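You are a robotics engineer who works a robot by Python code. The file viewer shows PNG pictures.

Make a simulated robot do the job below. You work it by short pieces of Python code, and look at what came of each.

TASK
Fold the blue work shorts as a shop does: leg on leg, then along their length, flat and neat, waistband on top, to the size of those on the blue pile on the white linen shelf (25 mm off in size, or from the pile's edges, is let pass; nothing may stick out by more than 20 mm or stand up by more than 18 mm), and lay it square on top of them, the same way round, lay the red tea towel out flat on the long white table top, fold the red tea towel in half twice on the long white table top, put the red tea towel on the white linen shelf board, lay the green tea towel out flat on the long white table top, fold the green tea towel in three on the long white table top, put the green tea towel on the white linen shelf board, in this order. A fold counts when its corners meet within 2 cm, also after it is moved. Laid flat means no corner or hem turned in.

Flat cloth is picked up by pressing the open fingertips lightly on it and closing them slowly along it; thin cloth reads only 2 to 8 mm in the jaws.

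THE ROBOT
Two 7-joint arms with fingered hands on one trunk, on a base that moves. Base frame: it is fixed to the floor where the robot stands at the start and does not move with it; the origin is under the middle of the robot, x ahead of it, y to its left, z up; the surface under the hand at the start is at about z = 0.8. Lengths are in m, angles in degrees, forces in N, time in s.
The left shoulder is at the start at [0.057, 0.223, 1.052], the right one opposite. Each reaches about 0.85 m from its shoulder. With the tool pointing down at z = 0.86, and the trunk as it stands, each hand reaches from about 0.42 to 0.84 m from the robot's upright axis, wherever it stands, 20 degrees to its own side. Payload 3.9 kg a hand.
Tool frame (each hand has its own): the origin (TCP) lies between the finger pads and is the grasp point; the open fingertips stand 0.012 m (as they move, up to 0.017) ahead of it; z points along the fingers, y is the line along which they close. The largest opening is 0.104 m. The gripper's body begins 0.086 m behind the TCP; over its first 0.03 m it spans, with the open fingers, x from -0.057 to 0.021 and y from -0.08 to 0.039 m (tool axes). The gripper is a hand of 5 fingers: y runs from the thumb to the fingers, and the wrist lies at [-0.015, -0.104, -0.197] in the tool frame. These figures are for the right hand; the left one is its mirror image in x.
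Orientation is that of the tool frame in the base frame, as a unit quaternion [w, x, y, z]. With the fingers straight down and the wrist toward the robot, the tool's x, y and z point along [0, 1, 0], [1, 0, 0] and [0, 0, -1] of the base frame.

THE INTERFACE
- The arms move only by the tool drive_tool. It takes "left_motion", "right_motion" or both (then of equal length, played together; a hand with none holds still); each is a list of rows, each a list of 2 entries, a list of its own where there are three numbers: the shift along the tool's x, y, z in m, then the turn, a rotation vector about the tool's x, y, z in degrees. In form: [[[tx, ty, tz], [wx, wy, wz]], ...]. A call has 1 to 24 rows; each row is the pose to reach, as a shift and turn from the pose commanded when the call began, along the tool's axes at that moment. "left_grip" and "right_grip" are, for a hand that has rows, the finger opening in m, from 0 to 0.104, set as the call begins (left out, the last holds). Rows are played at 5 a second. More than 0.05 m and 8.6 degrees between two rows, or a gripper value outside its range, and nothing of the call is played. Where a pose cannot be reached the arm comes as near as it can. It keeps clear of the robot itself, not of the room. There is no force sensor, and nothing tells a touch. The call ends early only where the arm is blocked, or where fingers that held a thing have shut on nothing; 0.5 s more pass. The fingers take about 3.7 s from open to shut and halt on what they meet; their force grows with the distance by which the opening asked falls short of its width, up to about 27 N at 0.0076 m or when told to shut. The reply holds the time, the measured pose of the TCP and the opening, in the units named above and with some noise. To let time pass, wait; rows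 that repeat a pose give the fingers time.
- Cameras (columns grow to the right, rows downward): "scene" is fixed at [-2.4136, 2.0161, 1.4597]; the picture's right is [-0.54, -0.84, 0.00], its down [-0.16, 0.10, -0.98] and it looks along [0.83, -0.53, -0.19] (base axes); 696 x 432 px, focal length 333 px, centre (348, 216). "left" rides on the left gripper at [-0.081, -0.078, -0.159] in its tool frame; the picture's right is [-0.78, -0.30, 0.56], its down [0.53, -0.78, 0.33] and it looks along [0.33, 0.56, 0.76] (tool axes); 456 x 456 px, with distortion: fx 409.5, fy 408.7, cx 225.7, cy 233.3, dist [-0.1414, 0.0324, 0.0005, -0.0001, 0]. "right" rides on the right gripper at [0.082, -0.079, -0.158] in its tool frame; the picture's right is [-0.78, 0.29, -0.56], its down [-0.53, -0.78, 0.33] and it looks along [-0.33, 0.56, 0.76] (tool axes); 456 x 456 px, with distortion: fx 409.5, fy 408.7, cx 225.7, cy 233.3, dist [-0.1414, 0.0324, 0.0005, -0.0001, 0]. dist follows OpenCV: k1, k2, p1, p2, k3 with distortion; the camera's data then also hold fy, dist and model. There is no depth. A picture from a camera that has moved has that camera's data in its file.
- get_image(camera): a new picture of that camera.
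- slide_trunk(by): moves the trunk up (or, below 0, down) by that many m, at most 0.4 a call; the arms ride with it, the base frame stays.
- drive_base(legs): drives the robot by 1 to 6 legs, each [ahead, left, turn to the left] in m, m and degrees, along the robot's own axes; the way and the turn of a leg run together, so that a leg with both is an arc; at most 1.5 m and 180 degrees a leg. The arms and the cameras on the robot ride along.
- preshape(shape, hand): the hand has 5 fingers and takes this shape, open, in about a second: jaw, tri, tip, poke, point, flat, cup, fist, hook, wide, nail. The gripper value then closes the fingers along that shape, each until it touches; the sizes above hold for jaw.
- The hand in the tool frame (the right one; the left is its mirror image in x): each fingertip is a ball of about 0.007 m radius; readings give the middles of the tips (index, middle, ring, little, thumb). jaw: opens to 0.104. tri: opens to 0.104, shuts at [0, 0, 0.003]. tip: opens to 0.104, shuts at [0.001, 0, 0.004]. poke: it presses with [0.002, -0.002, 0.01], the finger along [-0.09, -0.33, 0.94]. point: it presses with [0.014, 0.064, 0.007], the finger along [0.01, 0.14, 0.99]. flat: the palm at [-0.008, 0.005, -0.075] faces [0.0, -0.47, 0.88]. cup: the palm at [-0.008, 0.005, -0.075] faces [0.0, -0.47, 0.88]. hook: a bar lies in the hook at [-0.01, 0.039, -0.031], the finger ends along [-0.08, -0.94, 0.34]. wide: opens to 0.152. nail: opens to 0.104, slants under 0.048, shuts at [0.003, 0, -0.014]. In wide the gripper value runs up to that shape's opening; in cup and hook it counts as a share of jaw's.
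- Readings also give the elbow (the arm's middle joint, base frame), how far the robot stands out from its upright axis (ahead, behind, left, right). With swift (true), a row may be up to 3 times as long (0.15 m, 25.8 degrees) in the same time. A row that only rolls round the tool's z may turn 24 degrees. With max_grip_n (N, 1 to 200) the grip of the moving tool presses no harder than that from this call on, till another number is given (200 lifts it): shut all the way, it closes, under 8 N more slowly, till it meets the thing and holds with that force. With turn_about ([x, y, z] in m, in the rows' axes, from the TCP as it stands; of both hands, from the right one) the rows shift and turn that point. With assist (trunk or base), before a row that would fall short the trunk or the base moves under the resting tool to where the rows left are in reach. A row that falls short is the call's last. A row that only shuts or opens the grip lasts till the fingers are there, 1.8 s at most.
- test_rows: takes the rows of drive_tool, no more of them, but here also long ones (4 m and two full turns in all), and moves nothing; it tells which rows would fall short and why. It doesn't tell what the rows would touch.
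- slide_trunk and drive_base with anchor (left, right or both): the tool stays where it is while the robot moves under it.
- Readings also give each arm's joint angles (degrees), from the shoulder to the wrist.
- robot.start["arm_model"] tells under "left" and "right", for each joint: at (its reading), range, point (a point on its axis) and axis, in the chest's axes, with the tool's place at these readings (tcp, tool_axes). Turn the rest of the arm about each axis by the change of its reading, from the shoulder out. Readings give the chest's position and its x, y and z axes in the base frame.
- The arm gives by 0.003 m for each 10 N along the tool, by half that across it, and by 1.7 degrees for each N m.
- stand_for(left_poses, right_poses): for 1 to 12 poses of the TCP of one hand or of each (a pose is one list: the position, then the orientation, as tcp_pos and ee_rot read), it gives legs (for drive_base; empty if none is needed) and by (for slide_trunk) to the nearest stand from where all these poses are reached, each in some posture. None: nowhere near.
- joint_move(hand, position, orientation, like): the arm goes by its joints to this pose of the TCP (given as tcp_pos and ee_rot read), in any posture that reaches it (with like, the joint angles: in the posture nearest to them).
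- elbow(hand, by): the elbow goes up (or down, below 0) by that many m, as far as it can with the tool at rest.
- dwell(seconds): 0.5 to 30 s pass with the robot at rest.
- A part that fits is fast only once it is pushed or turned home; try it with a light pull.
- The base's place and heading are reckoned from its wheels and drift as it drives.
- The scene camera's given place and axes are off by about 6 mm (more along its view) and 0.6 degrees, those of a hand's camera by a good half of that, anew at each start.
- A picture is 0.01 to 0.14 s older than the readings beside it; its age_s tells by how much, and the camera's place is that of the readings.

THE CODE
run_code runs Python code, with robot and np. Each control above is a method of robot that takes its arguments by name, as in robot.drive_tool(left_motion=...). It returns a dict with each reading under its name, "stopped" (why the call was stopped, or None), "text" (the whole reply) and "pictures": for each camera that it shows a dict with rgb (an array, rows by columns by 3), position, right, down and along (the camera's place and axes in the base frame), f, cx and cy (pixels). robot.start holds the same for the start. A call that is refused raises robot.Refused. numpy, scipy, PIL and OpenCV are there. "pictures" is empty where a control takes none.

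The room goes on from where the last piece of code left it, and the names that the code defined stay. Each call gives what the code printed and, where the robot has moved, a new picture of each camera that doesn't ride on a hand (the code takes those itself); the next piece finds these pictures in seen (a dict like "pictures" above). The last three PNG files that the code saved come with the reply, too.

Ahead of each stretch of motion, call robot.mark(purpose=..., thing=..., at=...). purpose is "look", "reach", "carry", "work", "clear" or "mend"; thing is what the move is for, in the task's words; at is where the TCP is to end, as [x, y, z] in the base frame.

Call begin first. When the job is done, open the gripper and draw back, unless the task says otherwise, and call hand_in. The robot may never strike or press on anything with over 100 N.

Request:
begin()

```text
The code runs in /workdir/runs/start0.
clock: 0.0
left_tcp_pos: [0.507, 0.1879, 1.33]
left_ee_rot: [-0.001, 0.707, 0.707, -0.001]
left_finger_gap: 0.1037
left_shape: jaw
left_fingertips: [[-0.0061, 0.0583, 0.0027], [0.0115, 0.0583, 0.0036], [0.0278, 0.0596, -0.0002], [0.0427, 0.0567, -0.0193], [0.0001, -0.0591, 0.0017]]
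left_joint angles: [156.9, 21.9, -98.0, 50.2, 104.8, -101.9, 28.6]
left_elbow: [0.227, 0.327, 1.313]
right_tcp_pos: [0.4125, -0.1452, 1.3689]
right_ee_rot: [-0.001, 0.707, 0.707, -0.001]
right_finger_gap: 0.1037
right_shape: jaw
right_fingertips: [[0.0055, 0.0585, 0.0028], [-0.0109, 0.0587, 0.0042], [-0.0278, 0.0596, 0.0002], [-0.0439, 0.0575, -0.0184], [-0.0004, -0.0588, 0.0016]]
right_joint angles: [165.2, 20.4, -93.6, 55.8, 109.3, -110.4, 38.1]
right_elbow: [0.187, -0.319, 1.338]
trunk travel left (down, up): [-0.176, 0.215]
robot x, y, heading: [0.0028, 0.0014, -0.1]
stands out: [0.58, 0.42, 0.4, 0.39]
chest position: [0.019, 0.0001, 1.0583]
chest axes: [[0.9862, 0.0, -0.1656], [0.0, 1.0, -0.0001], [0.1656, 0.0001, 0.9862]]
at 0 s; pictures: scene
```

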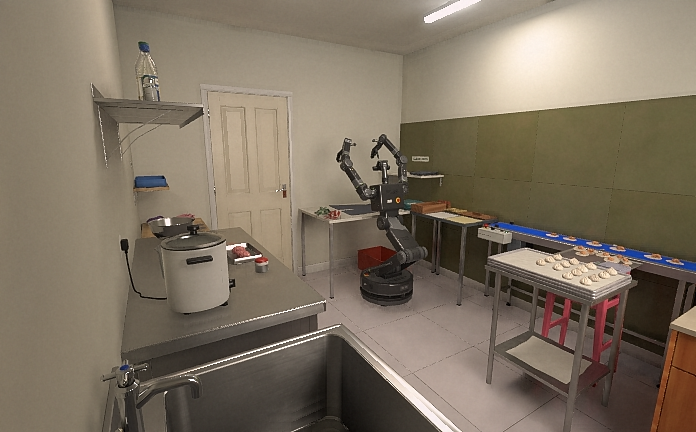

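```python
from PIL import Image
import json
print({k:(v if k not in('pictures',) else list(v.keys())) for k,v in robot.start.items()})
P={}
for c in ['scene','left','right']:
    r=robot.get_image(camera=c)
    p=r['pictures'][c]; P[c]=p
    print(c,{k:v for k,v in p.items() if k!='rgb'})
Image.fromarray(P['scene']['rgb']).crop((280,120,520,320)).resize((1440,1200),Image.LANCZOS).save('s.png')
Image.fromarray(P['left']['rgb']).resize((912,912),Image.LANCZOS).save('l.png')
Image.fromarray(P['right']['rgb']).resize((912,912),Image.LANCZOS).save('r.png')
```

```text
{'stopped': None, 'text': 'clock: 0.0\nleft_tcp_pos: [0.507, 0.1879, 1.33]\nleft_ee_rot: [-0.001, 0.707, 0.707, -0.001]\nleft_finger_gap: 0.1037\nleft_shape: jaw\nleft_fingertips: [[-0.0061, 0.0583, 0.0027], [0.0115, 0.0583, 0.0036], [0.0278, 0.0596, -0.0002], [0.0427, 0.0567, -0.0193], [0.0001, -0.0591, 0.0017]]\nleft_joint angles: [156.9, 21.9, -98.0, 50.2, 104.8, -101.9, 28.6]\nleft_elbow: [0.227, 0.327, 1.313]\nright_tcp_pos: [0.4125, -0.1452, 1.3689]\nright_ee_rot: [-0.001, 0.707, 0.707, -0.001]\nright_finger_gap: 0.1037\nright_shape: jaw\nright_fingertips: [[0.0055, 0.0585, 0.0028], [-0.0109, 0.0587, 0.0042], [-0.0278, 0.0596, 0.0002], [-0.0439, 0.0575, -0.0184], [-0.0004, -0.0588, 0.0016]]\nright_joint angles: [165.2, 20.4, -93.6, 55.8, 109.3, -110.4, 38.1]\nright_elbow: [0.187, -0.319, 1.338]\ntrunk travel left (down, up): [-0.176, 0.215]\nrobot x, y, heading: [0.0028, 0.0014, -0.1]\nstands out: [0.58, 0.42, 0.4, 0.39]\nchest position: [0.019, 0.0001, 1.0583]\nchest axes: [[0.9862, 0.0, -0.1656], [0.0, 1.0, -0.0001], [0.1656, 0.0001, 0.9862]]', 'clock': 0.0, 'left_tcp_pos': [0.507, 0.1879, 1.33], 'left_ee_rot': [-0.001, 0.707, 0.707, -0.001], 'left_finger_gap': 0.1037, 'left_shape': 'jaw', 'left_fingertips':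 [[-0.0061, 0.0583, 0.0027], [0.0115, 0.0583, 0.0036], [0.0278, 0.0596, -0.0002], [0.0427, 0.0567, -0.0193], [0.0001, -0.0591, 0.0017]], 'left_joint angles': [156.9, 21.9, -98.0, 50.2, 104.8, -101.9, 28.6], 'left_elbow': [0.227, 0.327, 1.313], 'right_tcp_pos': [0.4125, -0.1452, 1.3689], 'right_ee_rot': [-0.001, 0.707, 0.707, -0.001], 'right_finger_gap': 0.1037, 'right_shape': 'jaw', 'right_fingertips': [[0.0055, 0.0585, 0.0028], [-0.0109, 0.0587, 0.0042], [-0.0278, 0.0596, 0.0002], [-0.0439, 0.0575, -0.0184], [-0.0004, -0.0588, 0.0016]], 'right_joint angles': [165.2, 20.4, -93.6, 55.8, 109.3, -110.4, 38.1], 'right_elbow': [0.187, -0.319, 1.338], 'trunk travel left (down, up)': [-0.176, 0.215], 'robot x, y, heading': [0.0028, 0.0014, -0.1], 'stands out': [0.58, 0.42, 0.4, 0.39], 'chest position': [0.019, 0.0001, 1.0583], 'chest axes': [[0.9862, 0.0, -0.1656], [0.0, 1.0, -0.0001], [0.1656, 0.0001, 0.9862]], 'pictures': ['scene', 'right', 'left'], 'arm_model': {'left': {'at': [156.88, 21.9, -97.98, 50.25, 104.79, -101.87, 28.61], 'range': [[-66.0, 170.0], [-23.0, 147.0], [-147.0, 147.0], [2.0, 144.0], [-164.0, 164.0], [-115.0, 115.0], [-172.0, 172.0]], 'point': [[0.0386, 0.1534, 0.0005], [0.0386, 0.2229, 0.0005], [0.0743, 0.2596, 0.0844], [0.163, 0.3267, 0.2859], [0.2079, 0.2989, 0.3695], [0.2987, 0.2027, 0.5269], [0.3386, 0.2027, 0.489]], 'axis': [[0.0, -1.0, -0.0001], [-0.9202, -0.0001, 0.3915], [-0.3633, -0.3729, -0.8538], [0.891, 0.1288, -0.4354], [-0.4417, 0.468, -0.7655], [-0.3291, -0.8782, -0.3471], [-0.726, 0.0003, 0.6877]], 'slides': [False, False, False, False, False, False, False], 'tcp': [0.4344, 0.1876, 0.3497], 'tool_axes': [[-0.0002, 1.0, -0.0006], [0.9861, 0.0003, 0.1659], [0.1659, -0.0006, -0.9861]]}, 'right': {'at': [165.22, 20.43, -93.57, 55.77, 109.32, -110.37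, 38.06], 'range': [[-66.0, 170.0], [-23.0, 147.0], [-147.0, 147.0], [2.0, 144.0], [-164.0, 164.0], [-115.0, 115.0], [-172.0, 172.0]], 'point': [[0.0386, -0.1537, 0.0004], [0.0386, -0.2232, 0.0004], [0.062, -0.2575, 0.0895], [0.1195, -0.3189, 0.3038], [0.1466, -0.2794, 0.3902], [0.1993, -0.1607, 0.5497], [0.2392, -0.1607, 0.5118]], 'axis': [[0.0, -1.0, -0.0001], [0.9673, 0.0001, -0.2538], [0.2378, -0.3492, 0.9064], [-0.9599, 0.0582, 0.2743], [0.2566, 0.5768, 0.7755], [0.4242, -0.7882, 0.4459], [0.7248, 0.0004, -0.6889]], 'slides': [False, False, False, False, False, False, False], 'tcp': [0.3348, -0.1456, 0.3723], 'tool_axes': [[0.0006, 1.0, 0.0012], [0.9864, -0.0008, 0.1642], [0.1642, 0.0011, -0.9864]]}}}
scene {'position': array([-2.4136,  2.0161,  1.4597]), 'right': array([-0.5409, -0.8411,  0.    ]), 'down': array([-0.1621,  0.1043, -0.9813]), 'along': array([ 0.8253, -0.5308, -0.1927]), 'f': 333.2, 'cx': 348.0, 'cy': 216.0, 'age_s': 0.048}
left {'position': array([0.4277, 0.1064, 1.4889]), 'right': array([-0.2979, -0.7762, -0.5557]), 'down': array([-0.7767,  0.5354, -0.3316]), 'along': array([ 0.5549,  0.3328, -0.7624]), 'f': 409.5, 'cx': 225.7, 'cy': 233.3, 'fy': 408.7, 'dist': array([-1.414e-01,  3.240e-02,  5.000e-04, -1.000e-04,  0.000e+00]), 'model': 'radial', 'age_s': 0.04}
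right {'position': array([ 0.3336, -0.0625,  1.5269]), 'right': array([ 0.2965, -0.7772,  0.555 ]), 'down': array([-0.779 , -0.533 , -0.3302]), 'along': array([ 0.5524, -0.3346, -0.7635]), 'f': 409.5, 'cx': 225.7, 'cy': 233.3, 'fy': 408.7, 'dist': array([-1.414e-01,  3.240e-02,  5.000e-04, -1.000e-04,  0.000e+00]), 'model': 'radial', 'age_s': 0.022}
at 0 s; pictures: s.png, l.png, r.png
```

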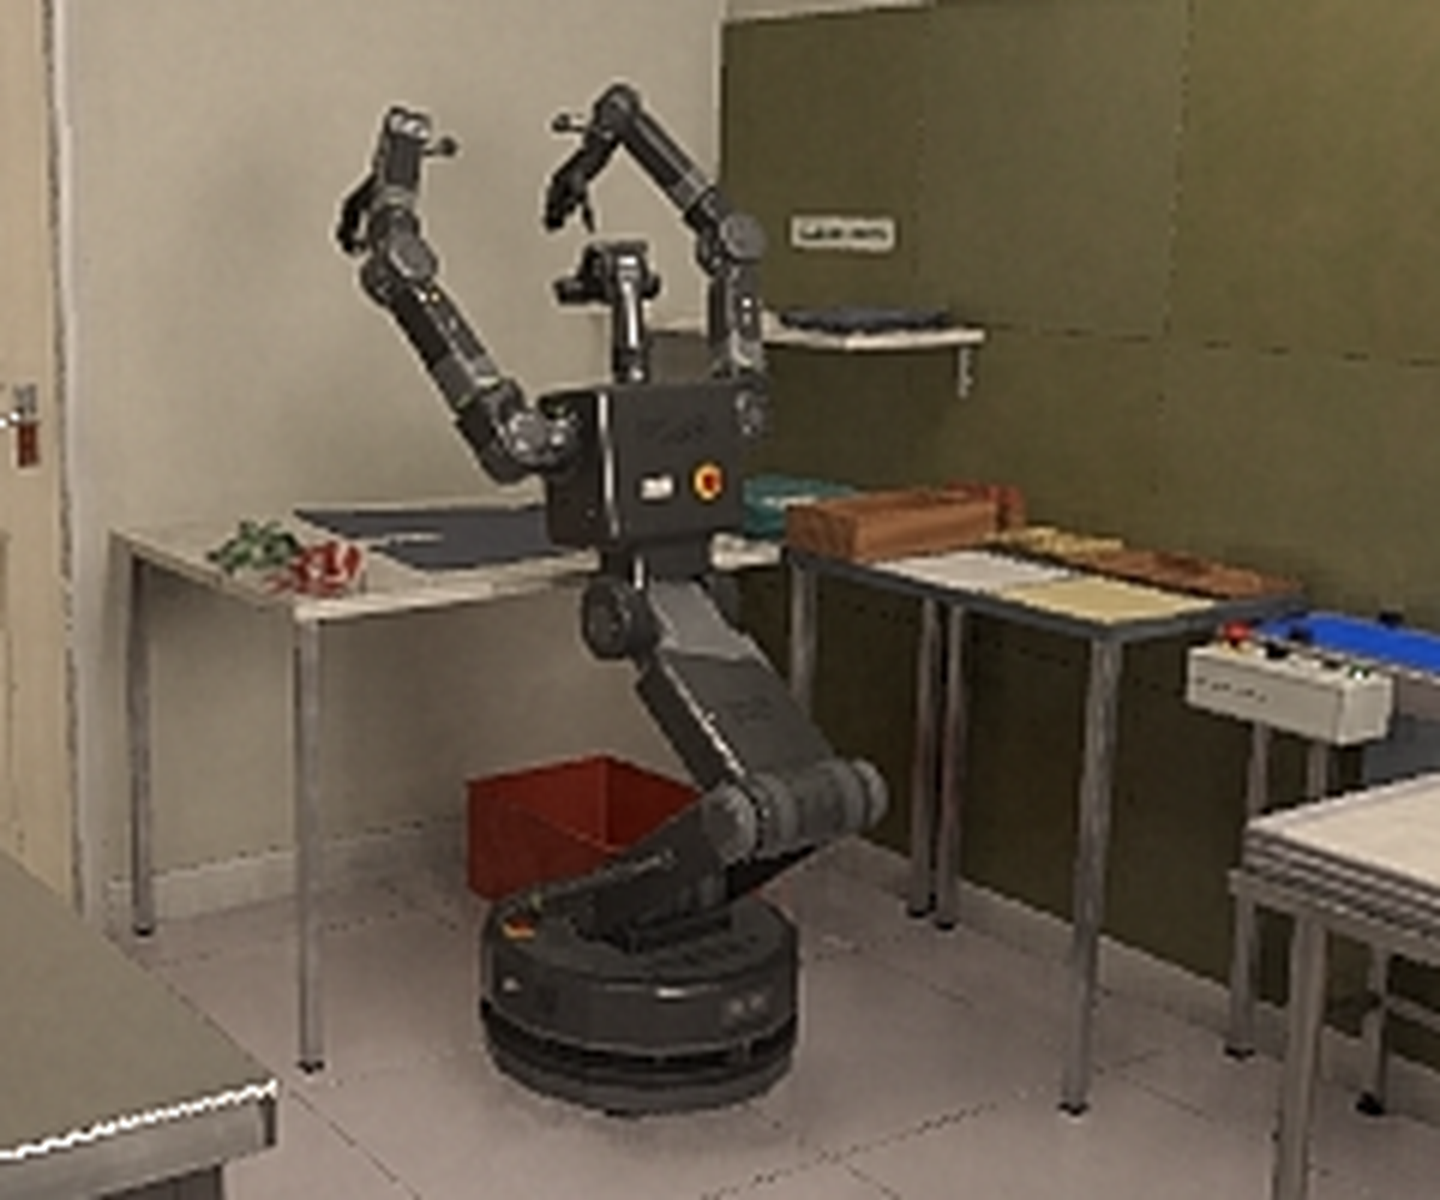

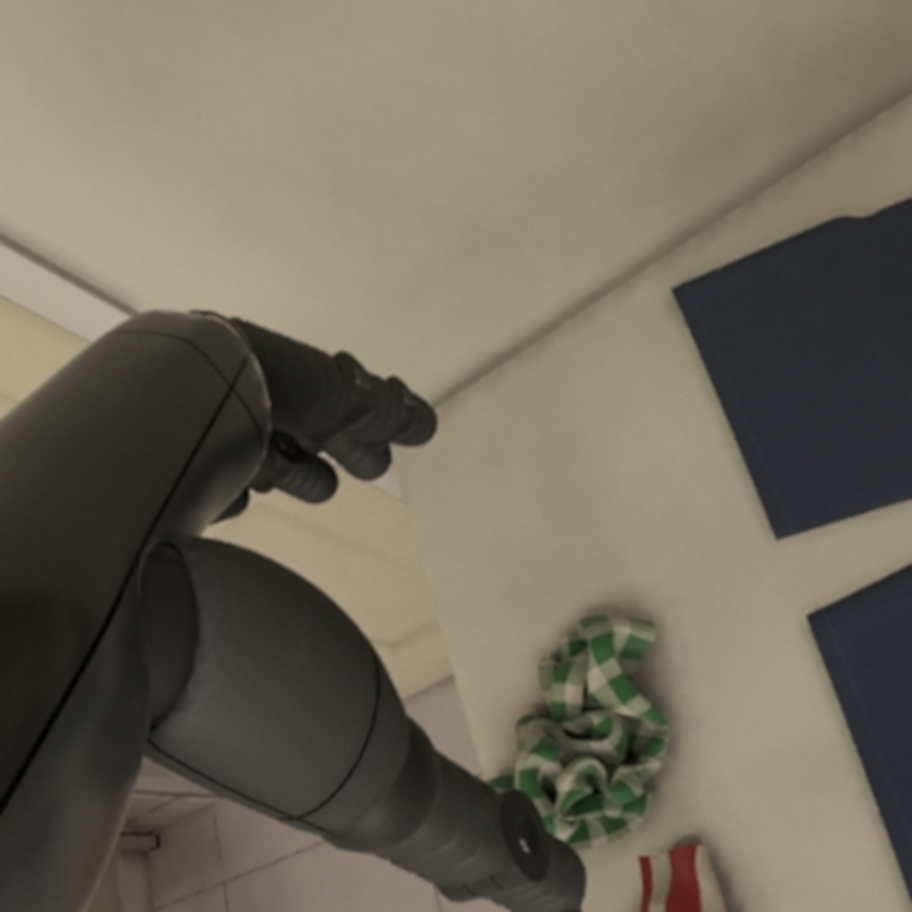

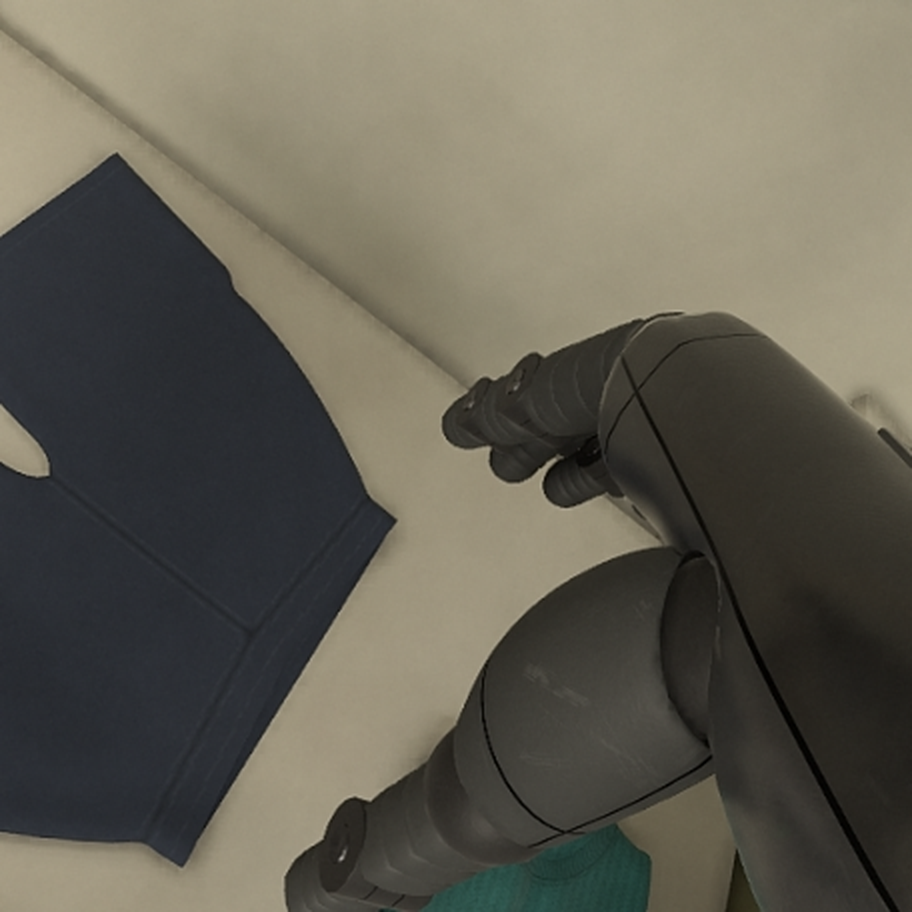

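```python
import cv2
from scipy.spatial.transform import Rotation as Rot
from PIL import ImageDraw
def Kd(p):
    K=np.array([[p['f'],0,p['cx']],[0,p.get('fy',p['f']),p['cy']],[0,0,1.]])
    d=np.array(p.get('dist',np.zeros(5)),float)
    return K,d
def Rc(p):
    M=np.array([p['right'],p['down'],p['along']],float)
    u,s,vt=np.linalg.svd(M); return u@vt
def ray(p,u,v):
    K,d=Kd(p)
    n=cv2.undistortPointsIter(np.array([[[u,v]]],float),K,d,None,None,(3,50,1e-9))[0,0]
    r=Rc(p).T@np.array([n[0],n[1],1]); return r/np.linalg.norm(r)
def hit(p,u,v,z):
    r=ray(p,u,v); o=np.array(p['position']); return o+r*(z-o[2])/r[2]
def proj(p,X):
    K,d=Kd(p); X=np.asarray(X,float).reshape(-1,3)
    C=(X-np.array(p['position']))@Rc(p).T
    z=np.where(C[:,2]>1e-3,C[:,2],np.nan)
    x=C[:,0]/z;y=C[:,1]/z; r2=x*x+y*y
    k=1+d[0]*r2+d[1]*r2**2+d[4]*r2**3
    xd=x*k+2*d[2]*x*y+d[3]*(r2+2*x*x); yd=y*k+d[2]*(r2+2*y*y)+2*d[3]*x*y
    return np.stack([K[0,0]*xd+K[0,2],K[1,1]*yd+K[1,2]],1)
def tri(obs):
    A=np.zeros((3,3));b=np.zeros(3);R=[]
    for p,u,v in obs:
        r=ray(p,u,v);o=np.array(p['position']);M=np.eye(3)-np.outer(r,r);A+=M;b+=M@o;R.append((M,o))
    X=np.linalg.solve(A,b); return X,[round(float(np.linalg.norm(M@(X-o))),4) for M,o in R]
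def ortho(p,z,xr,yr,res=0.001,grid=0.05,gain=1.0,gamma=1.0):
    xs=np.arange(xr[1],xr[0],-res); ys=np.arange(yr[1],yr[0],-res)
    Y,X=np.meshgrid(ys,xs)
    uv=proj(p,np.stack([X.ravel(),Y.ravel(),np.full(X.size,z)],1))
    uv=np.nan_to_num(uv,nan=-10).astype(np.float32).reshape(X.shape+(2,))
    im=cv2.remap(np.ascontiguousarray(p['rgb']),uv[...,0],uv[...,1],cv2.INTER_CUBIC)
    im=(np.clip((im/255.*gain),0,1)**gamma*255).astype(np.uint8)
    if grid: im=gridify(im,xr,yr,res,grid)
    return im
def gridify(im,xr,yr,res,grid):
    I=Image.fromarray(im);D=ImageDraw.Draw(I,'RGBA')
    for x in np.arange(np.ceil(xr[0]/grid)*grid,xr[1],grid):
        v=(xr[1]-x)/res;D.line([(0,v),(I.width,v)],fill=(255,255,0,60));D.text((2,v-11),'%.2f'%x,fill=(255,255,0,255))
    for y in np.arange(np.ceil(yr[0]/grid)*grid,yr[1],grid):
        u=(yr[1]-y)/res;D.line([(u,0),(u,I.height)],fill=(255,255,0,60));D.text((u+2,2),'%.2f'%y,fill=(255,255,0,255))
    return np.array(I)
def save(a,n): Image.fromarray(a).save(n)
print(tri([(P['left'],337,144.5),(P['right'],59,76.5)]))
print(tri([(P['left'],424,108.5),(P['right'],116.5,143.5)]))
a=ortho(P['left'],0.8,(0.2,1.2),(-0.8,0.9),0.0015,0.1); b=ortho(P['right'],0.8,(0.2,1.2),(-0.8,0.9),0.0015,0.1)
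save(a,'l.png');save(b,'r.png')
S=P['scene']
for nm,(u,v) in dict(tNL=(297,610),tFL=(108,535),tNR=(783,545),shNear=(850,342),shR=(985,333)).items():
    print(nm,hit(S,280+u/6-.5,120+v/6-.5,0.8))
```

```text
(array([0.92878255, 0.10656703, 0.83090821]), [0.0016, 0.0016])
(array([ 0.91382925, -0.06772259,  0.78083319]), [0.0053, 0.0053])
tNL [0.2946514  0.48945498 0.8       ]
tFL [1.0978509  0.45248517 0.8       ]
tNR [ 0.31237182 -0.56610592  0.8       ]
shNear [ 3.85292307 -4.2683886   0.8       ]
shR [ 3.90930768 -5.17872241  0.8       ]
at 0 s; pictures: l.png, r.png
```

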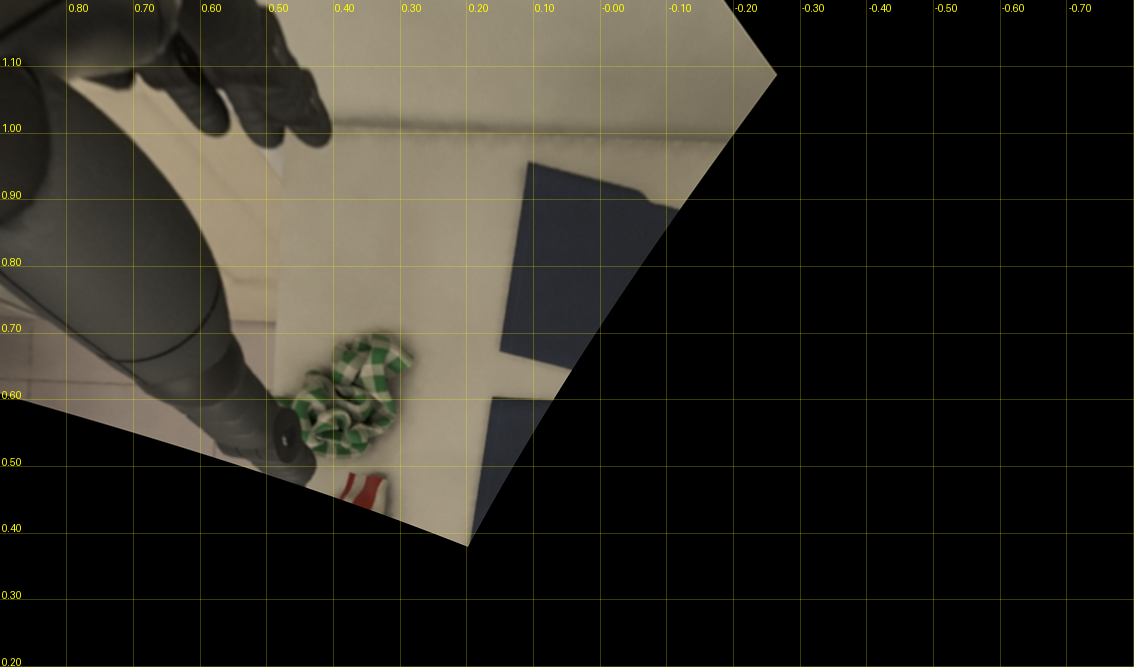

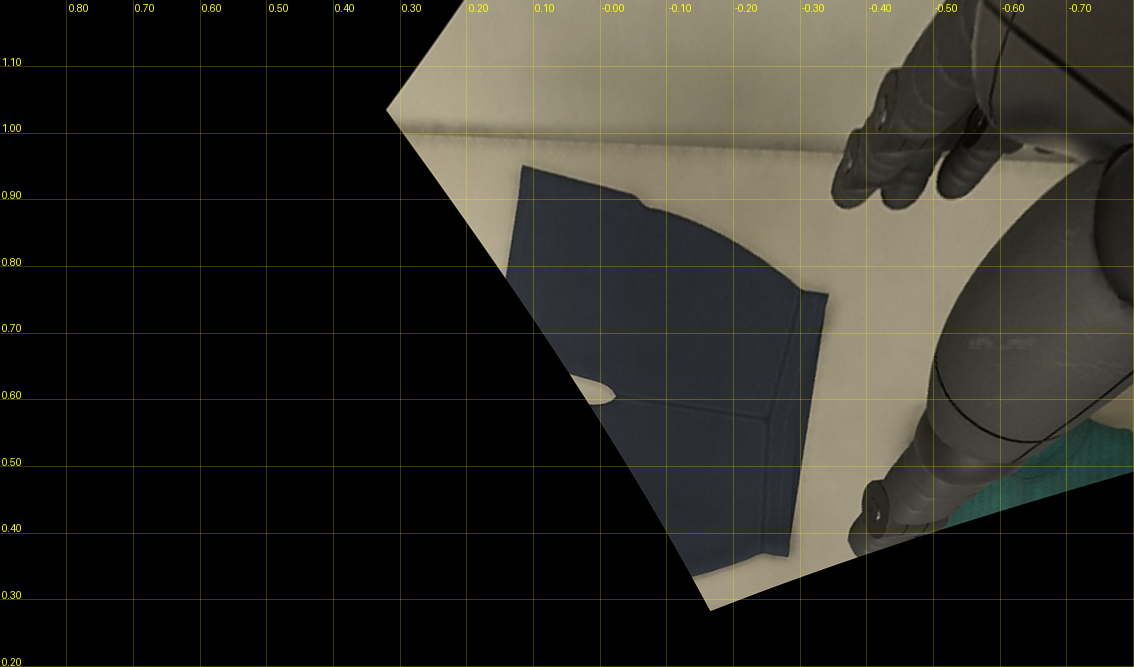

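```python
def cs(u,v): return (280+u/6-.5,120+v/6-.5)
for nm,(u,v) in dict(w1=(850,845),w2=(1230,995),w3=(110,920),w4=(460,850),legNL=(310,1070),legFL=(143,935),legR1=(918,915),legR2=(943,928),leg3=(1075,1110),leg4=(1240,1055),crateA=(472,890)).items():
    print(nm,hit(S,*cs(u,v),0.0).round(3))
for y in (-0.7,-0.8,-0.9,-1.0,-1.1,-1.2):
    out=[]
    for (u,v) in [(850,342),(985,333),(650,328),(780,320),(950,320),(722,20)]:
        r=ray(S,*cs(u,v));o=S['position'];out.append((o+r*(y-o[1])/r[1]).round(2).tolist())
    print(y,out)
# average multiple scene frames for a less noisy crop
acc=np.mean([robot.get_image(camera='scene')['pictures']['scene']['rgb'].astype(float) for _ in range(6)],0)
Image.fromarray(acc.astype(np.uint8)).crop((375,145,465,225)).resize((1260,1120),Image.BICUBIC).save('s.png')
```

```text
w1 [ 0.679 -1.152  0.   ]
w2 [-0.317 -1.123  0.   ]
w3 [1.15 0.45 0.  ]
w4 [ 1.127 -0.391  0.   ]
legNL [0.322 0.459 0.   ]
legFL [1.038 0.429 0.   ]
legR1 [ 0.284 -0.949  0.   ]
legR2 [ 0.205 -0.937  0.   ]
leg3 [-0.473 -0.503  0.   ]
leg4 [-0.488 -0.91   0.   ]
crateA [ 0.898 -0.267  0.   ]
-0.7 [[0.29, -0.7, 1.17], [-0.03, -0.7, 1.21], [0.88, -0.7, 1.17], [0.48, -0.7, 1.2], [0.05, -0.7, 1.23], [0.68, -0.7, 1.78]]
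-0.8 [[0.39, -0.8, 1.16], [0.06, -0.8, 1.2], [1.0, -0.8, 1.16], [0.59, -0.8, 1.2], [0.14, -0.8, 1.22], [0.79, -0.8, 1.79]]
-0.9 [[0.49, -0.9, 1.15], [0.15, -0.9, 1.19], [1.12, -0.9, 1.15], [0.7, -0.9, 1.19], [0.24, -0.9, 1.21], [0.91, -0.9, 1.8]]
-1.0 [[0.59, -1.0, 1.14], [0.24, -1.0, 1.18], [1.24, -1.0, 1.13], [0.8, -1.0, 1.18], [0.33, -1.0, 1.2], [1.02, -1.0, 1.82]]
-1.1 [[0.69, -1.1, 1.13], [0.32, -1.1, 1.17], [1.36, -1.1, 1.12], [0.91, -1.1, 1.17], [0.42, -1.1, 1.19], [1.13, -1.1, 1.83]]
-1.2 [[0.79, -1.2, 1.12], [0.41, -1.2, 1.16], [1.48, -1.2, 1.11], [1.02, -1.2, 1.16], [0.51, -1.2, 1.19], [1.25, -1.2, 1.84]]
at 0 s; pictures: s.png
```

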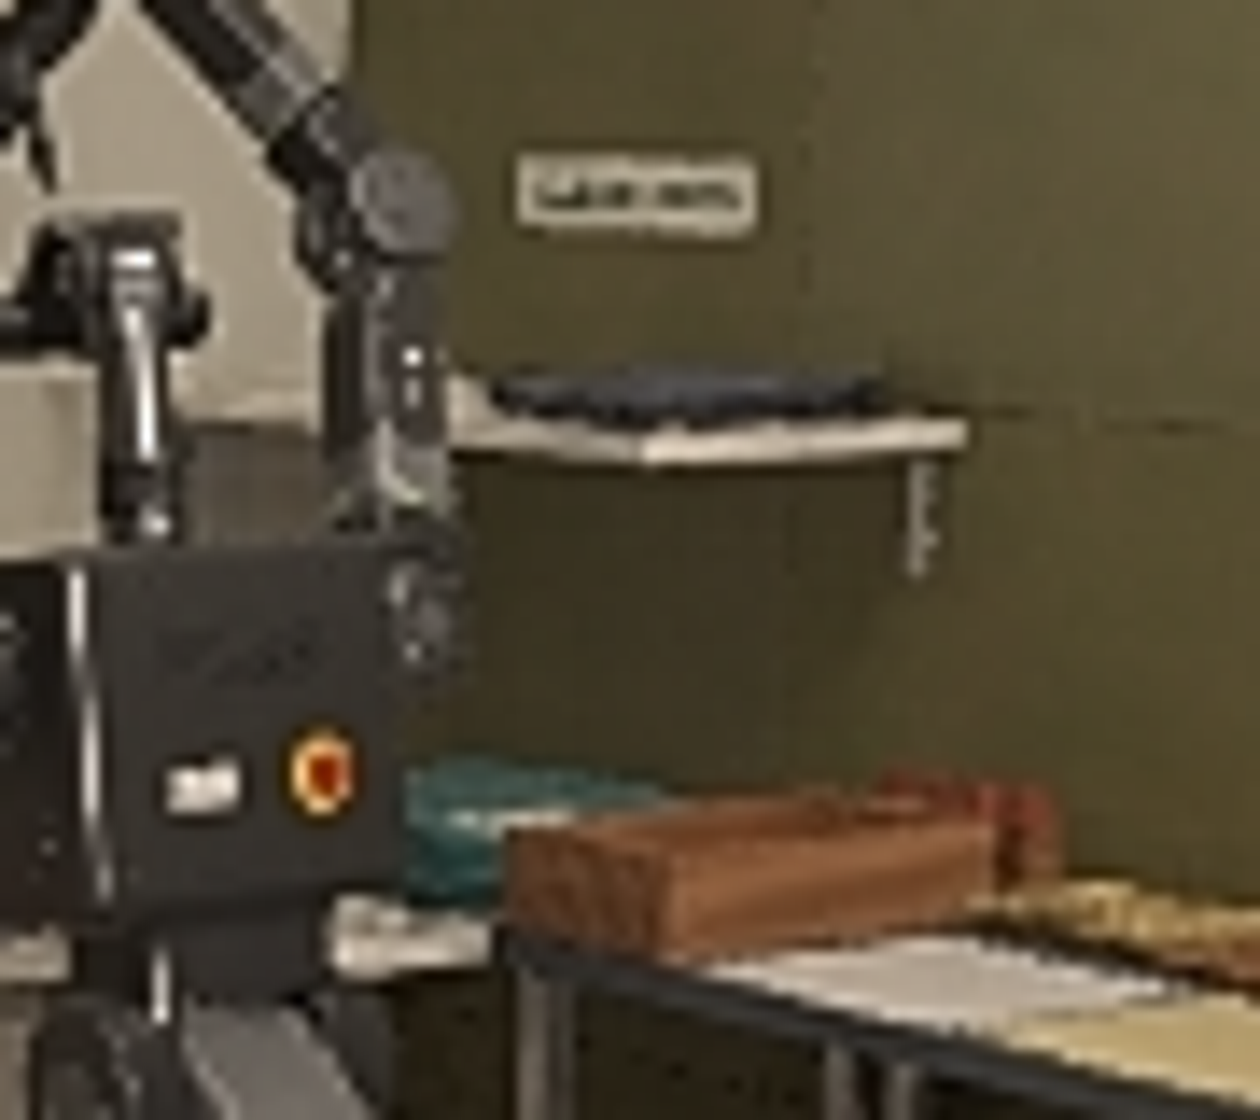

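```python
from scipy.spatial.transform import Slerp
from scipy.optimize import least_squares
def q2R(q): return Rot.from_quat([q[1],q[2],q[3],q[0]]).as_matrix()
def R2q(R):
    q=Rot.from_matrix(R).as_quat(); return [float(q[3]),float(q[0]),float(q[1]),float(q[2])]
RD=np.array([[0,1,0],[1,0,0],[0,0,-1.]]).T
def Rz(a): return Rot.from_euler('z',a,degrees=True).as_matrix()
def Rx(a): return Rot.from_euler('x',a,degrees=True).as_matrix()
def Ry(a): return Rot.from_euler('y',a,degrees=True).as_matrix()
def ori(yaw=0,pitch=0,roll=0):
    # yaw: heading of tool y; pitch>0: fingers tilt forward (along heading); roll about heading
    return Rz(yaw)@Ry(-pitch)@Rx(roll)@RD
ST=dict(robot.start)
CMD={h:(np.array(ST[h+'_tcp_pos']),q2R(ST[h+'_ee_rot'])) for h in('left','right')}
def upd(r):
    for k,v in r.items():
        if k not in('pictures',): ST[k]=v
def meas(h): return np.array(ST[h+'_tcp_pos']),q2R(ST[h+'_ee_rot'])
def sync(*hs):
    for h in (hs or ('left','right')): CMD[h]=meas(h)
def show(r=None):
    r=r or ST
    print('t',ST['clock'],'stop',ST.get('stopped'),'base',ST['robot x, y, heading'],'chest',ST['chest position'],'trunk',ST['trunk travel left (down, up)'])
    for h in('left','right'):
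        p,R=meas(h); e=Rot.from_matrix(CMD[h][1].T@R).magnitude()*57.3
        print(' ',h,p.round(4),'err',(p-CMD[h][0]).round(4),round(e,1),'gap',ST[h+'_finger_gap'],'q',ST[h+'_joint angles'])
AM=robot.start['arm_model']
def fk_chest(h,q):
    m=AM[h];T=np.eye(4);pts=[]
    for i in range(7):
        a=np.array(m['axis'][i]);a=a/np.linalg.norm(a);p=np.array(m['point'][i])
        pts.append(T[:3,:3]@p+T[:3,3])
        R=Rot.from_rotvec(a*np.radians(q[i]-m['at'][i])).as_matrix()
        A=np.eye(4);A[:3,:3]=R;A[:3,3]=p-R@p;T=T@A
    return T[:3,:3]@np.array(m['tcp'])+T[:3,3],T[:3,:3]@np.array(m['tool_axes']).T,np.array(pts)
def chest(): return np.array(ST['chest position']),np.array(ST['chest axes']).T
def fk(h,q,ch=None):
    c,C=ch or chest();p,R,pts=fk_chest(h,q);return c+C@p,C@R,c+pts@C.T
def ik(h,p,R,q0=None,ch=None,w=0.0003):
    m=AM[h];rg=np.array(m['range']);q0=np.clip(np.array(q0 if q0 is not None else ST[h+'_joint angles'],float),rg[:,0]+2.1,rg[:,1]-2.1)
    def f(q):
        a,B,_=fk(h,q,ch);return np.r_[(a-p)*10,Rot.from_matrix(R.T@B).as_rotvec()*2,(q-q0)*w*0.1]
    s=least_squares(f,q0,bounds=(rg[:,0]+2,rg[:,1]-2),max_nfev=60)
    return s.x.round(0),round(float(np.linalg.norm(s.fun[:3])/10),4),round(float(np.linalg.norm(s.fun[3:6])/2*57.3),1)
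print(fk('left',ST['left_joint angles'])[:2], fk('right',ST['right_joint angles'])[2])
def rows_of(h,poses):
    p0,R0=CMD[h]
    return [[(R0.T@(np.array(p)-p0)).tolist(),np.degrees(Rot.from_matrix(R0.T@R).as_rotvec()).tolist()] for p,R in poses]
def seg(a,b,n):
    sl=Slerp([0,1],Rot.from_matrix([a[1],b[1]]))
    return [(np.array(a[0])+(np.array(b[0])-np.array(a[0]))*t,sl(t).as_matrix()) for t in np.arange(1,n+1)/n]
def nst(a,b,ds=0.04,da=7.5):
    return max(1,int(np.ceil(max(np.linalg.norm(np.array(b[0])-np.array(a[0]))/ds,Rot.from_matrix(a[1].T@b[1]).magnitude()*57.3/da)-1e-6)))
def plan(L=None,R=None,ds=0.04,da=7.5):
    W={h:w for h,w in(('left',L),('right',R)) if w is not None}
    n=len(next(iter(W.values())));cur={h:CMD[h] for h in W};out={h:[] for h in W}
    for i in range(n):
        d=ds[i] if isinstance(ds,(list,tuple)) else ds
        k=max(nst(cur[h],W[h][i],d,da) for h in W)
        for h in W:
            out[h]+=seg(cur[h],W[h][i],k);cur[h]=W[h][i]
    return out
def play(out,lg=None,rg=None,quiet=False,**kw):
    n=len(next(iter(out.values())));nc=int(np.ceil(n/24));step=int(np.ceil(n/nc))
    for i in range(0,n,step):
        a={h+'_motion':rows_of(h,out[h][i:i+step]) for h in out}
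        if i==0:
            if lg is not None:a['left_grip']=lg
            if rg is not None:a['right_grip']=rg
        r=robot.drive_tool(**a,**kw);upd(r)
        for h in out:CMD[h]=out[h][i:i+step][-1]
        if r['stopped']:
            print('STOPPED',r['stopped']);show();sync(*out.keys());return r
    if not quiet: show()
    return r
def go(L=None,R=None,ds=0.04,da=7.5,**kw): return play(plan(L,R,ds,da),**kw)
def test(L=None,R=None):
    a={}
    if L is not None:a['left_motion']=rows_of('left',L)
    if R is not None:a['right_motion']=rows_of('right',R)
    r=robot.test_rows(**a);print(r['text']);return r
def pic(c,n=1):
    rs=[robot.get_image(camera=c) for _ in range(n)]
    p=dict(rs[-1]['pictures'][c])
    if n>1:p['rgb']=np.mean([r['pictures'][c]['rgb'].astype(float) for r in rs],0).round().astype(np.uint8)
    return p
def big(p,n,s=2,gain=1.0,gamma=1.0):
    im=(np.clip(p['rgb']/255.*gain,0,1)**gamma*255).astype(np.uint8)
    Image.fromarray(im).resize((im.shape[1]*s,im.shape[0]*s),Image.BICUBIC).save(n)
# virtual camera for a tool pose
CAMT={}
for h in('left','right'):
    p,R=meas(h);CAMT[h]=(R.T@(P[h]['position']-p),Rc(P[h])@R)
def vcam(h,p,R):
    c=dict(P[h]);c['position']=np.array(p)+R@CAMT[h][0];M=CAMT[h][1]@R.T;c['right'],c['down'],c['along']=M;return c
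shelf=[(0.25,-0.66,1.18),(0.25,-1.03,1.18),(0.55,-0.68,1.18),(0.55,-1.03,1.18),(0.95,-0.7,1.18),(0.95,-1.03,1.18)]
for p,o in [((0.28,-0.55,1.5),(-45,0,0)),((0.25,-0.6,1.5),(-60,10,0)),((0.2,-0.62,1.52),(-60,0,10)),((0.2,-0.62,1.52),(-70,0,10))]:
    R=ori(*o);print(p,o,ik('right',np.array(p),R),proj(vcam('right',p,R),shelf).round(0).tolist())
sh=[(0.955,0.11,.8),(0.32,0.2,.8),(0.365,-0.285,.8),(0.76,-0.34,.8),(0.35,0.45,.8)]
for p,o in [((0.45,0.15,1.4),(0,-20,0)),((0.45,0.15,1.42),(-20,-20,0)),((0.5,0.2,1.42),(-20,-20,-20)),((0.5,0.25,1.42),(-30,-15,-10))]:
    R=ori(*o);print(p,o,ik('left',np.array(p),R),proj(vcam('left',p,R),sh).round(0).tolist())
```

```text
(array([0.50522366, 0.18799089, 1.33138011]), array([[-9.65228835e-04,  9.99964480e-01,  1.02873009e-04],
       [ 9.99999243e-01,  9.85081148e-04, -1.02123636e-03],
       [-9.81244844e-04,  1.02062533e-04, -9.99964566e-01]])) [[ 0.05713356 -0.15359996  1.05231769]
 [ 0.05713356 -0.22309996  1.05232464]
 [ 0.09500229 -0.25734281  1.1363266 ]
 [ 0.18728992 -0.3186058   1.33814599]
 [ 0.22836945 -0.27900463  1.41879335]
 [ 0.30683978 -0.1601184   1.56717243]
 [ 0.33987887 -0.16020499  1.52316252]]
(0.28, -0.55, 1.5) (-45, 0, 0) (array([ 168.,   18.,   15.,   20.,  -65., -113.,  -18.]), 0.0428, 12.6) [[158.0, 354.0], [334.0, 281.0], [103.0, 139.0], [274.0, 134.0], [55.0, -61.0], [206.0, -24.0]]
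(0.25, -0.6, 1.5) (-60, 10, 0) (array([ 168.,   22.,    0.,   22.,  -59., -107.,  -12.]), 0.0301, 8.8) [[85.0, 377.0], [253.0, 252.0], [-32.0, 161.0], [158.0, 119.0], [-141.0, -54.0], [51.0, -31.0]]
(0.2, -0.62, 1.52) (-60, 0, 10) (array([ 168.,   25.,    0.,   32.,  -57., -112.,  -13.]), 0.0644, 17.9) [[110.0, 331.0], [290.0, 209.0], [3.0, 142.0], [189.0, 82.0], [-94.0, -36.0], [79.0, -51.0]]
(0.2, -0.62, 1.52) (-70, 0, 10) (array([ 168.,   24.,    0.,   30.,  -62., -110.,   -7.]), 0.0591, 16.8) [[101.0, 331.0], [260.0, 180.0], [-43.0, 155.0], [140.0, 64.0], [-194.0, -32.0], [2.0, -65.0]]
(0.45, 0.15, 1.4) (0, -20, 0) (array([ 168.,    2., -145.,   22.,  153., -113.,   13.]), 0.0267, 8.9) [[248.0, 55.0], [379.0, 344.0], [623.0, 172.0], [497.0, -21.0], [260.0, 386.0]]
(0.45, 0.15, 1.42) (-20, -20, 0) (array([ 167.,    2., -145.,   18.,  159., -113.,   -4.]), 0.0373, 11.5) [[195.0, 114.0], [405.0, 334.0], [559.0, 101.0], [387.0, -22.0], [308.0, 416.0]]
(0.5, 0.2, 1.42) (-20, -20, -20) (array([ 159.,   10., -138.,   11.,  162., -113.,    6.]), 0.0513, 14.2) [[161.0, 133.0], [336.0, 386.0], [491.0, 198.0], [367.0, 60.0], [227.0, 460.0]]
(0.5, 0.25, 1.42) (-30, -15, -10) (array([ 160.,   11., -145.,    9.,  162., -113.,  -16.]), 0.0527, 14.0) [[194.0, 153.0], [432.0, 352.0], [539.0, 121.0], [372.0, 26.0], [339.0, 455.0]]
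at 0 s; pictures: none, as the robot has not moved
```

```python
polyR=np.array([(218,200),(262,172),(340,152),(456,220),(456,456),(138,456),(142,428),(222,368),(242,308),(290,275),(268,250),(242,243)],np.int32)
MASK={}
m=np.full((456,456),255,np.uint8);cv2.fillPoly(m,[polyR],0);m[0]=0;m[-1]=0;m[:,0]=0;m[:,-1]=0
MASK['right']=cv2.distanceTransform(m,cv2.DIST_L2,5);MASK['left']=MASK['right'][:,::-1].copy()
def clearance(h,p,R,pts):
    uv=proj(vcam(h,p,R),pts)
    if np.isnan(uv).any():return -500
    out=[]
    for u,v in uv:
        if 0<=u<455 and 0<=v<455: out.append(MASK[h][int(v),int(u)])
        else: out.append(-max(-u,u-455,-v,v-455))
    return min(out)
rng=np.random.default_rng(0)
def search(h,pts,lo,hi,score,N=30000,minc=8):
    res=[]
    for i in range(N):
        x=rng.uniform(lo,hi);R=ori(*x[3:]);c=clearance(h,x[:3],R,pts)
        if c>minc: res.append((score(x,vcam(h,x[:3],R)),x,c))
    res.sort(key=lambda t:-t[0]);print(len(res));k=0
    for s,x,c in res[:300]:
        q,e,ea=ik(h,x[:3],ori(*x[3:]))
        if e<0.002 and ea<0.5:
            print(round(s,3),x.round(2).tolist(),c,q,vcam(h,x[:3],ori(*x[3:]))['position'].round(2));k+=1
            if k>4:break
pile=[(0.22,-0.64,1.18),(0.22,-1.03,1.18),(0.6,-0.66,1.18),(0.6,-1.03,1.18)]
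def sc(x,c):
    d=c['position']-np.array([0.42,-0.85,1.18]);return d[2]/np.linalg.norm(d)
search('right',pile,[0.1,-0.8,1.35,-110,-10,-30],[0.5,-0.35,1.65,-10,45,30],sc)
def sc2(x,c):
    d=c['position']-np.array([0.55,0.0,0.8]);return d[2]/np.linalg.norm(d)
search('left',[(0.955,0.11,.8),(0.3,0.22,.8),(0.33,-0.15,.8),(0.6,0.0,.8),(0.32,0.4,.8)],[0.3,0.0,1.2,-50,-30,-30],[0.6,0.35,1.45,40,20,30],sc2,N=15000)
```

```text
216
0.548 [0.18, -0.54, 1.46, -25.64, 9.78, -27.44] 22.772097 [ 165.    9.   26.   46.  -87. -113.  -69.] [ 0.16 -0.36  1.54]
0.54 [0.16, -0.49, 1.45, -43.65, 14.43, -17.86] 15.184498 [ 161.    3.   24.   56.  -95. -113.  -57.] [ 0.17 -0.33  1.55]
0.539 [0.17, -0.5, 1.49, -24.79, 18.18, -27.94] 12.0 [ 168.    6.   23.   46.  -82. -113.  -64.] [ 0.14 -0.32  1.56]
0.505 [0.23, -0.44, 1.46, -37.11, 17.96, -23.95] 14.581398 [ 154.   -4.   22.   60.  -91. -113.  -56.] [ 0.23 -0.26  1.54]
0.502 [0.32, -0.38, 1.49, -40.12, 21.26, -25.39] 14.984499 [ 152.   -6.   16.   44.  -82. -113.  -34.] [ 0.32 -0.2   1.56]
87
0.951 [0.41, 0.16, 1.3, -42.17, -24.56, -2.82] 14.581398 [ 165.   15. -125.   47.  150. -113.   -9.] [0.36 0.11 1.48]
0.935 [0.39, 0.07, 1.21, -36.81, -27.8, 5.85] 9.5907 [ 149.   17.  -90.   73.  125. -109.   22.] [ 0.33 -0.01  1.38]
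0.931 [0.42, 0.22, 1.24, -42.09, -26.24, -13.29] 9.390699 [ 153.   34. -107.   61.  138. -113.    2.] [0.39 0.19 1.43]
0.921 [0.35, 0.18, 1.27, -42.07, -27.71, 1.25] 25.0 [ 166.   28. -109.   69.  140. -113.    3.] [0.3  0.11 1.45]
0.905 [0.34, 0.15, 1.23, -40.29, -25.07, 0.16] 11.199999 [ 153.   35.  -89.   86.  132. -110.   22.] [0.28 0.09 1.4 ]
at 0 s; pictures: none, as the robot has not moved
```

```python
robot.mark(purpose='look',thing='blue pile on the white linen shelf',at=[0.22,-0.58,1.65])
r=robot.slide_trunk(by=0.2);upd(r);sync();show();print(ST['chest axes'])
P1={c:pic(c,3) for c in('left','right')}
search('right',pile,[0.1,-0.8,1.45,-110,-10,-30],[0.5,-0.35,1.8,-10,45,30],sc,N=25000,minc=3)
search('left',[(0.955,0.11,.8),(0.3,0.22,.8),(0.33,-0.15,.8),(0.36,-0.29,.8),(0.76,-0.34,.8),(0.32,0.3,.8)],[0.3,0.0,1.35,-60,-30,-30],[0.6,0.35,1.65,20,20,30],sc2,N=15000,minc=3)
big(P1['left'],'l.png');big(P1['right'],'r.png')
```

```text
t 3.1 stop None base [0.0028, 0.0014, -0.1] chest [-0.0276, -0.0, 1.2615] trunk [-0.376, 0.015]
  left [0.5075 0.1879 1.5295] err [0. 0. 0.] 0.0 gap 0.1037 q [128.7, 13.2, -52.0, 39.5, 59.3, -114.1, 20.0]
  right [ 0.4131 -0.1455  1.5686] err [0. 0. 0.] 0.0 gap 0.1037 q [143.8, 17.2, -75.3, 50.0, 90.0, -115.0, 35.0]
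[[1.0, 0.0, -0.003], [0.0, 1.0, 0.0], [0.003, 0.0, 1.0]]
430
0.768 [0.33, -0.59, 1.55, -40.34, -7.29, -23.86] 11.0 [ 150.   28. -110.    7.   57. -109.  -19.] [ 0.37 -0.44  1.67]
0.767 [0.11, -0.66, 1.56, -36.75, 0.18, -0.85] 7.9907 [ 167.   31.   38.   25.  -94. -113.  -47.] [ 0.1  -0.54  1.71]
0.75 [0.14, -0.61, 1.61, -32.97, 12.66, -4.05] 4.0 [ 160.   22.   32.   41.  -81. -113.  -52.] [ 0.1  -0.47  1.74]
0.747 [0.16, -0.51, 1.64, -47.13, 8.88, 0.72] 15.981398 [ 159.    6.   43.   45. -102. -113.  -36.] [ 0.15 -0.38  1.79]
0.739 [0.27, -0.5, 1.65, -32.86, 2.15, -21.3] 21.0 [ 163.   16. -145.    4.   95. -113.  -22.] [ 0.27 -0.34  1.76]
160
0.977 [0.47, 0.18, 1.43, -33.24, -27.36, -23.89] 9.390699 [ 136.   13. -136.   26.  162. -113.   -3.] [0.47 0.16 1.63]
0.976 [0.4, 0.12, 1.51, -36.17, -23.88, -17.94] 4.9968996 [ 149.   11. -130.   35.  162. -113.    2.] [0.38 0.1  1.7 ]
0.974 [0.39, 0.12, 1.43, -45.12, -26.83, -20.14] 3.5969 [ 129.   23.  -85.   57.  130. -113.   17.] [0.38 0.09 1.62]
0.972 [0.49, 0.19, 1.39, -34.2, -26.88, -24.69] 10.0 [ 124.   20.  -99.   30.  129. -113.    2.] [0.5  0.18 1.58]
0.969 [0.35, 0.13, 1.54, -14.57, -21.97, -16.91] 3.5969 [ 150.   22. -101.   50.  136. -113.   36.] [0.34 0.1  1.73]
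at 3 s; pictures: scene, l.png, r.png
```

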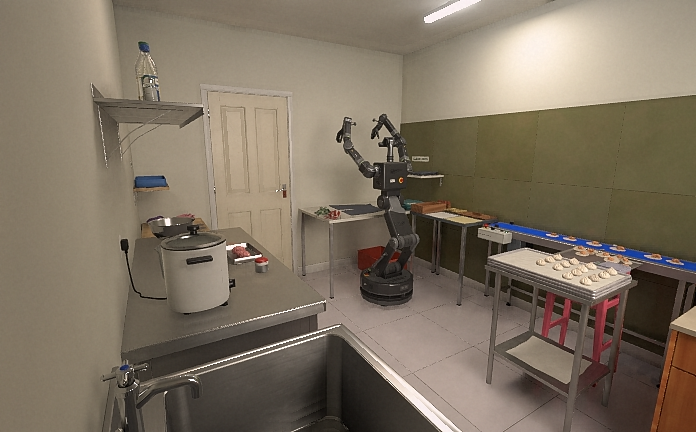

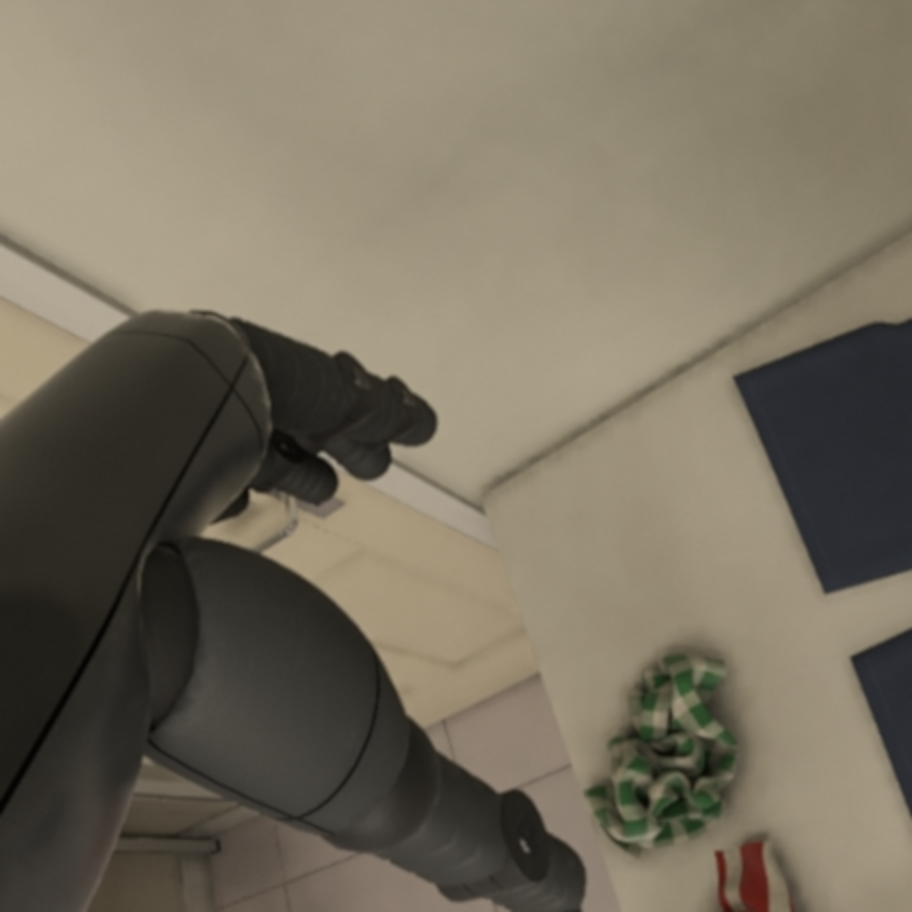

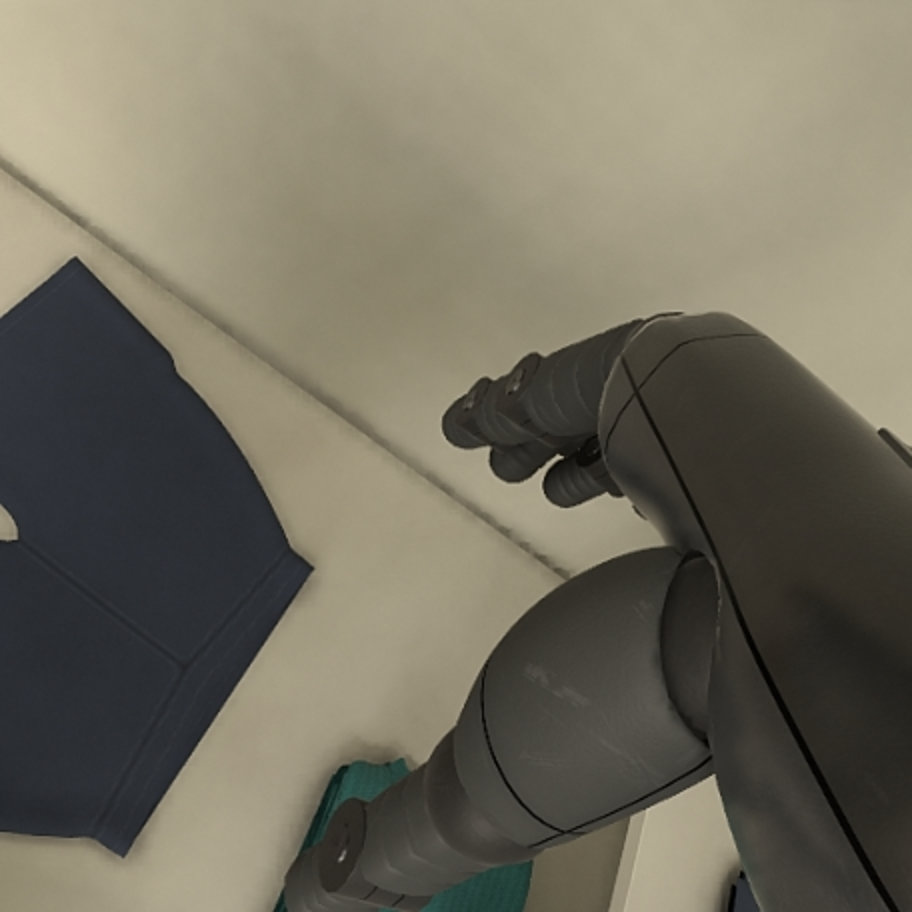

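```python
print(tri([(P['left'],336.5,144),(P1['left'],367,188.5)]))
print(tri([(P['left'],388.5,269),(P1['left'],413,296)]))
print(tri([(P['right'],58.5,76.5),(P1['right'],37.5,128.5)]))
print(tri([(P['right'],198,260),(P1['right'],156.5,284)]))
print(tri([(P['right'],91.5,433),(P1['right'],62,428)]))
print(hit(P1['right'],370,436,1.2),hit(P1['right'],320,405,1.18),hit(P1['right'],308,455,1.18))
Lp=(np.array([0.40,0.12,1.47]),ori(-40,-25,-18)); Rp=(np.array([0.25,-0.56,1.58]),ori(-40,2,-15))
print(proj(vcam('right',*Rp),pile).round(0), ik('right',*Rp),ik('left',*Lp))
o=plan([Lp],[Rp]);print(len(o['left']));test(o['left'],o['right'])
```

```text
(array([0.94224219, 0.10709224, 0.81817706]), [0.0007, 0.0007])
(array([0.67003158, 0.1491977 , 0.8114746 ]), [0.0002, 0.0002])
(array([0.93576256, 0.11070639, 0.81925935]), [0.0004, 0.0004])
(array([ 0.7439179 , -0.33263695,  0.82557205]), [0.0001, 0.0001])
(array([ 0.36473419, -0.27547284,  0.82383658]), [0.0003, 0.0003])
[ 0.52004986 -0.71449202  1.2       ] [ 0.53706002 -0.5931037   1.18      ] [ 0.44832652 -0.58827647  1.18      ]
[[ 36. 347.]
 [229. 300.]
 [ 18.  77.]
 [195. 118.]] (array([ 168.,   32., -139.,   21.,   87., -113.,   -8.]), 0.0225, 4.8) (array([ 138.,   18.,  -99.,   46.,  138., -113.,   11.]), 0.0, 0.0)
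12
right hand would fall short: row 7, 8, 9, 10, 11, 12 (row 7: joint 1, 6 at its end (1 is at the shoulder); short by 0.025 m and 2.0 degrees; another posture of the arm reaches the last pose; with assist the robot looks for a place from which the rows are in reach)
left fingertips at the last pose, as now bent (base frame): [[0.433, 0.081, 1.447], [0.442, 0.094, 1.441], [0.453, 0.107, 1.439], [0.469, 0.121, 1.452], [0.356, 0.154, 1.496]]
right fingertips at the last pose, as now bent (base frame): [[0.295, -0.593, 1.579], [0.285, -0.607, 1.583], [0.275, -0.618, 1.591], [0.267, -0.624, 1.613], [0.202, -0.522, 1.578]]
at 3 s; pictures: scene
```

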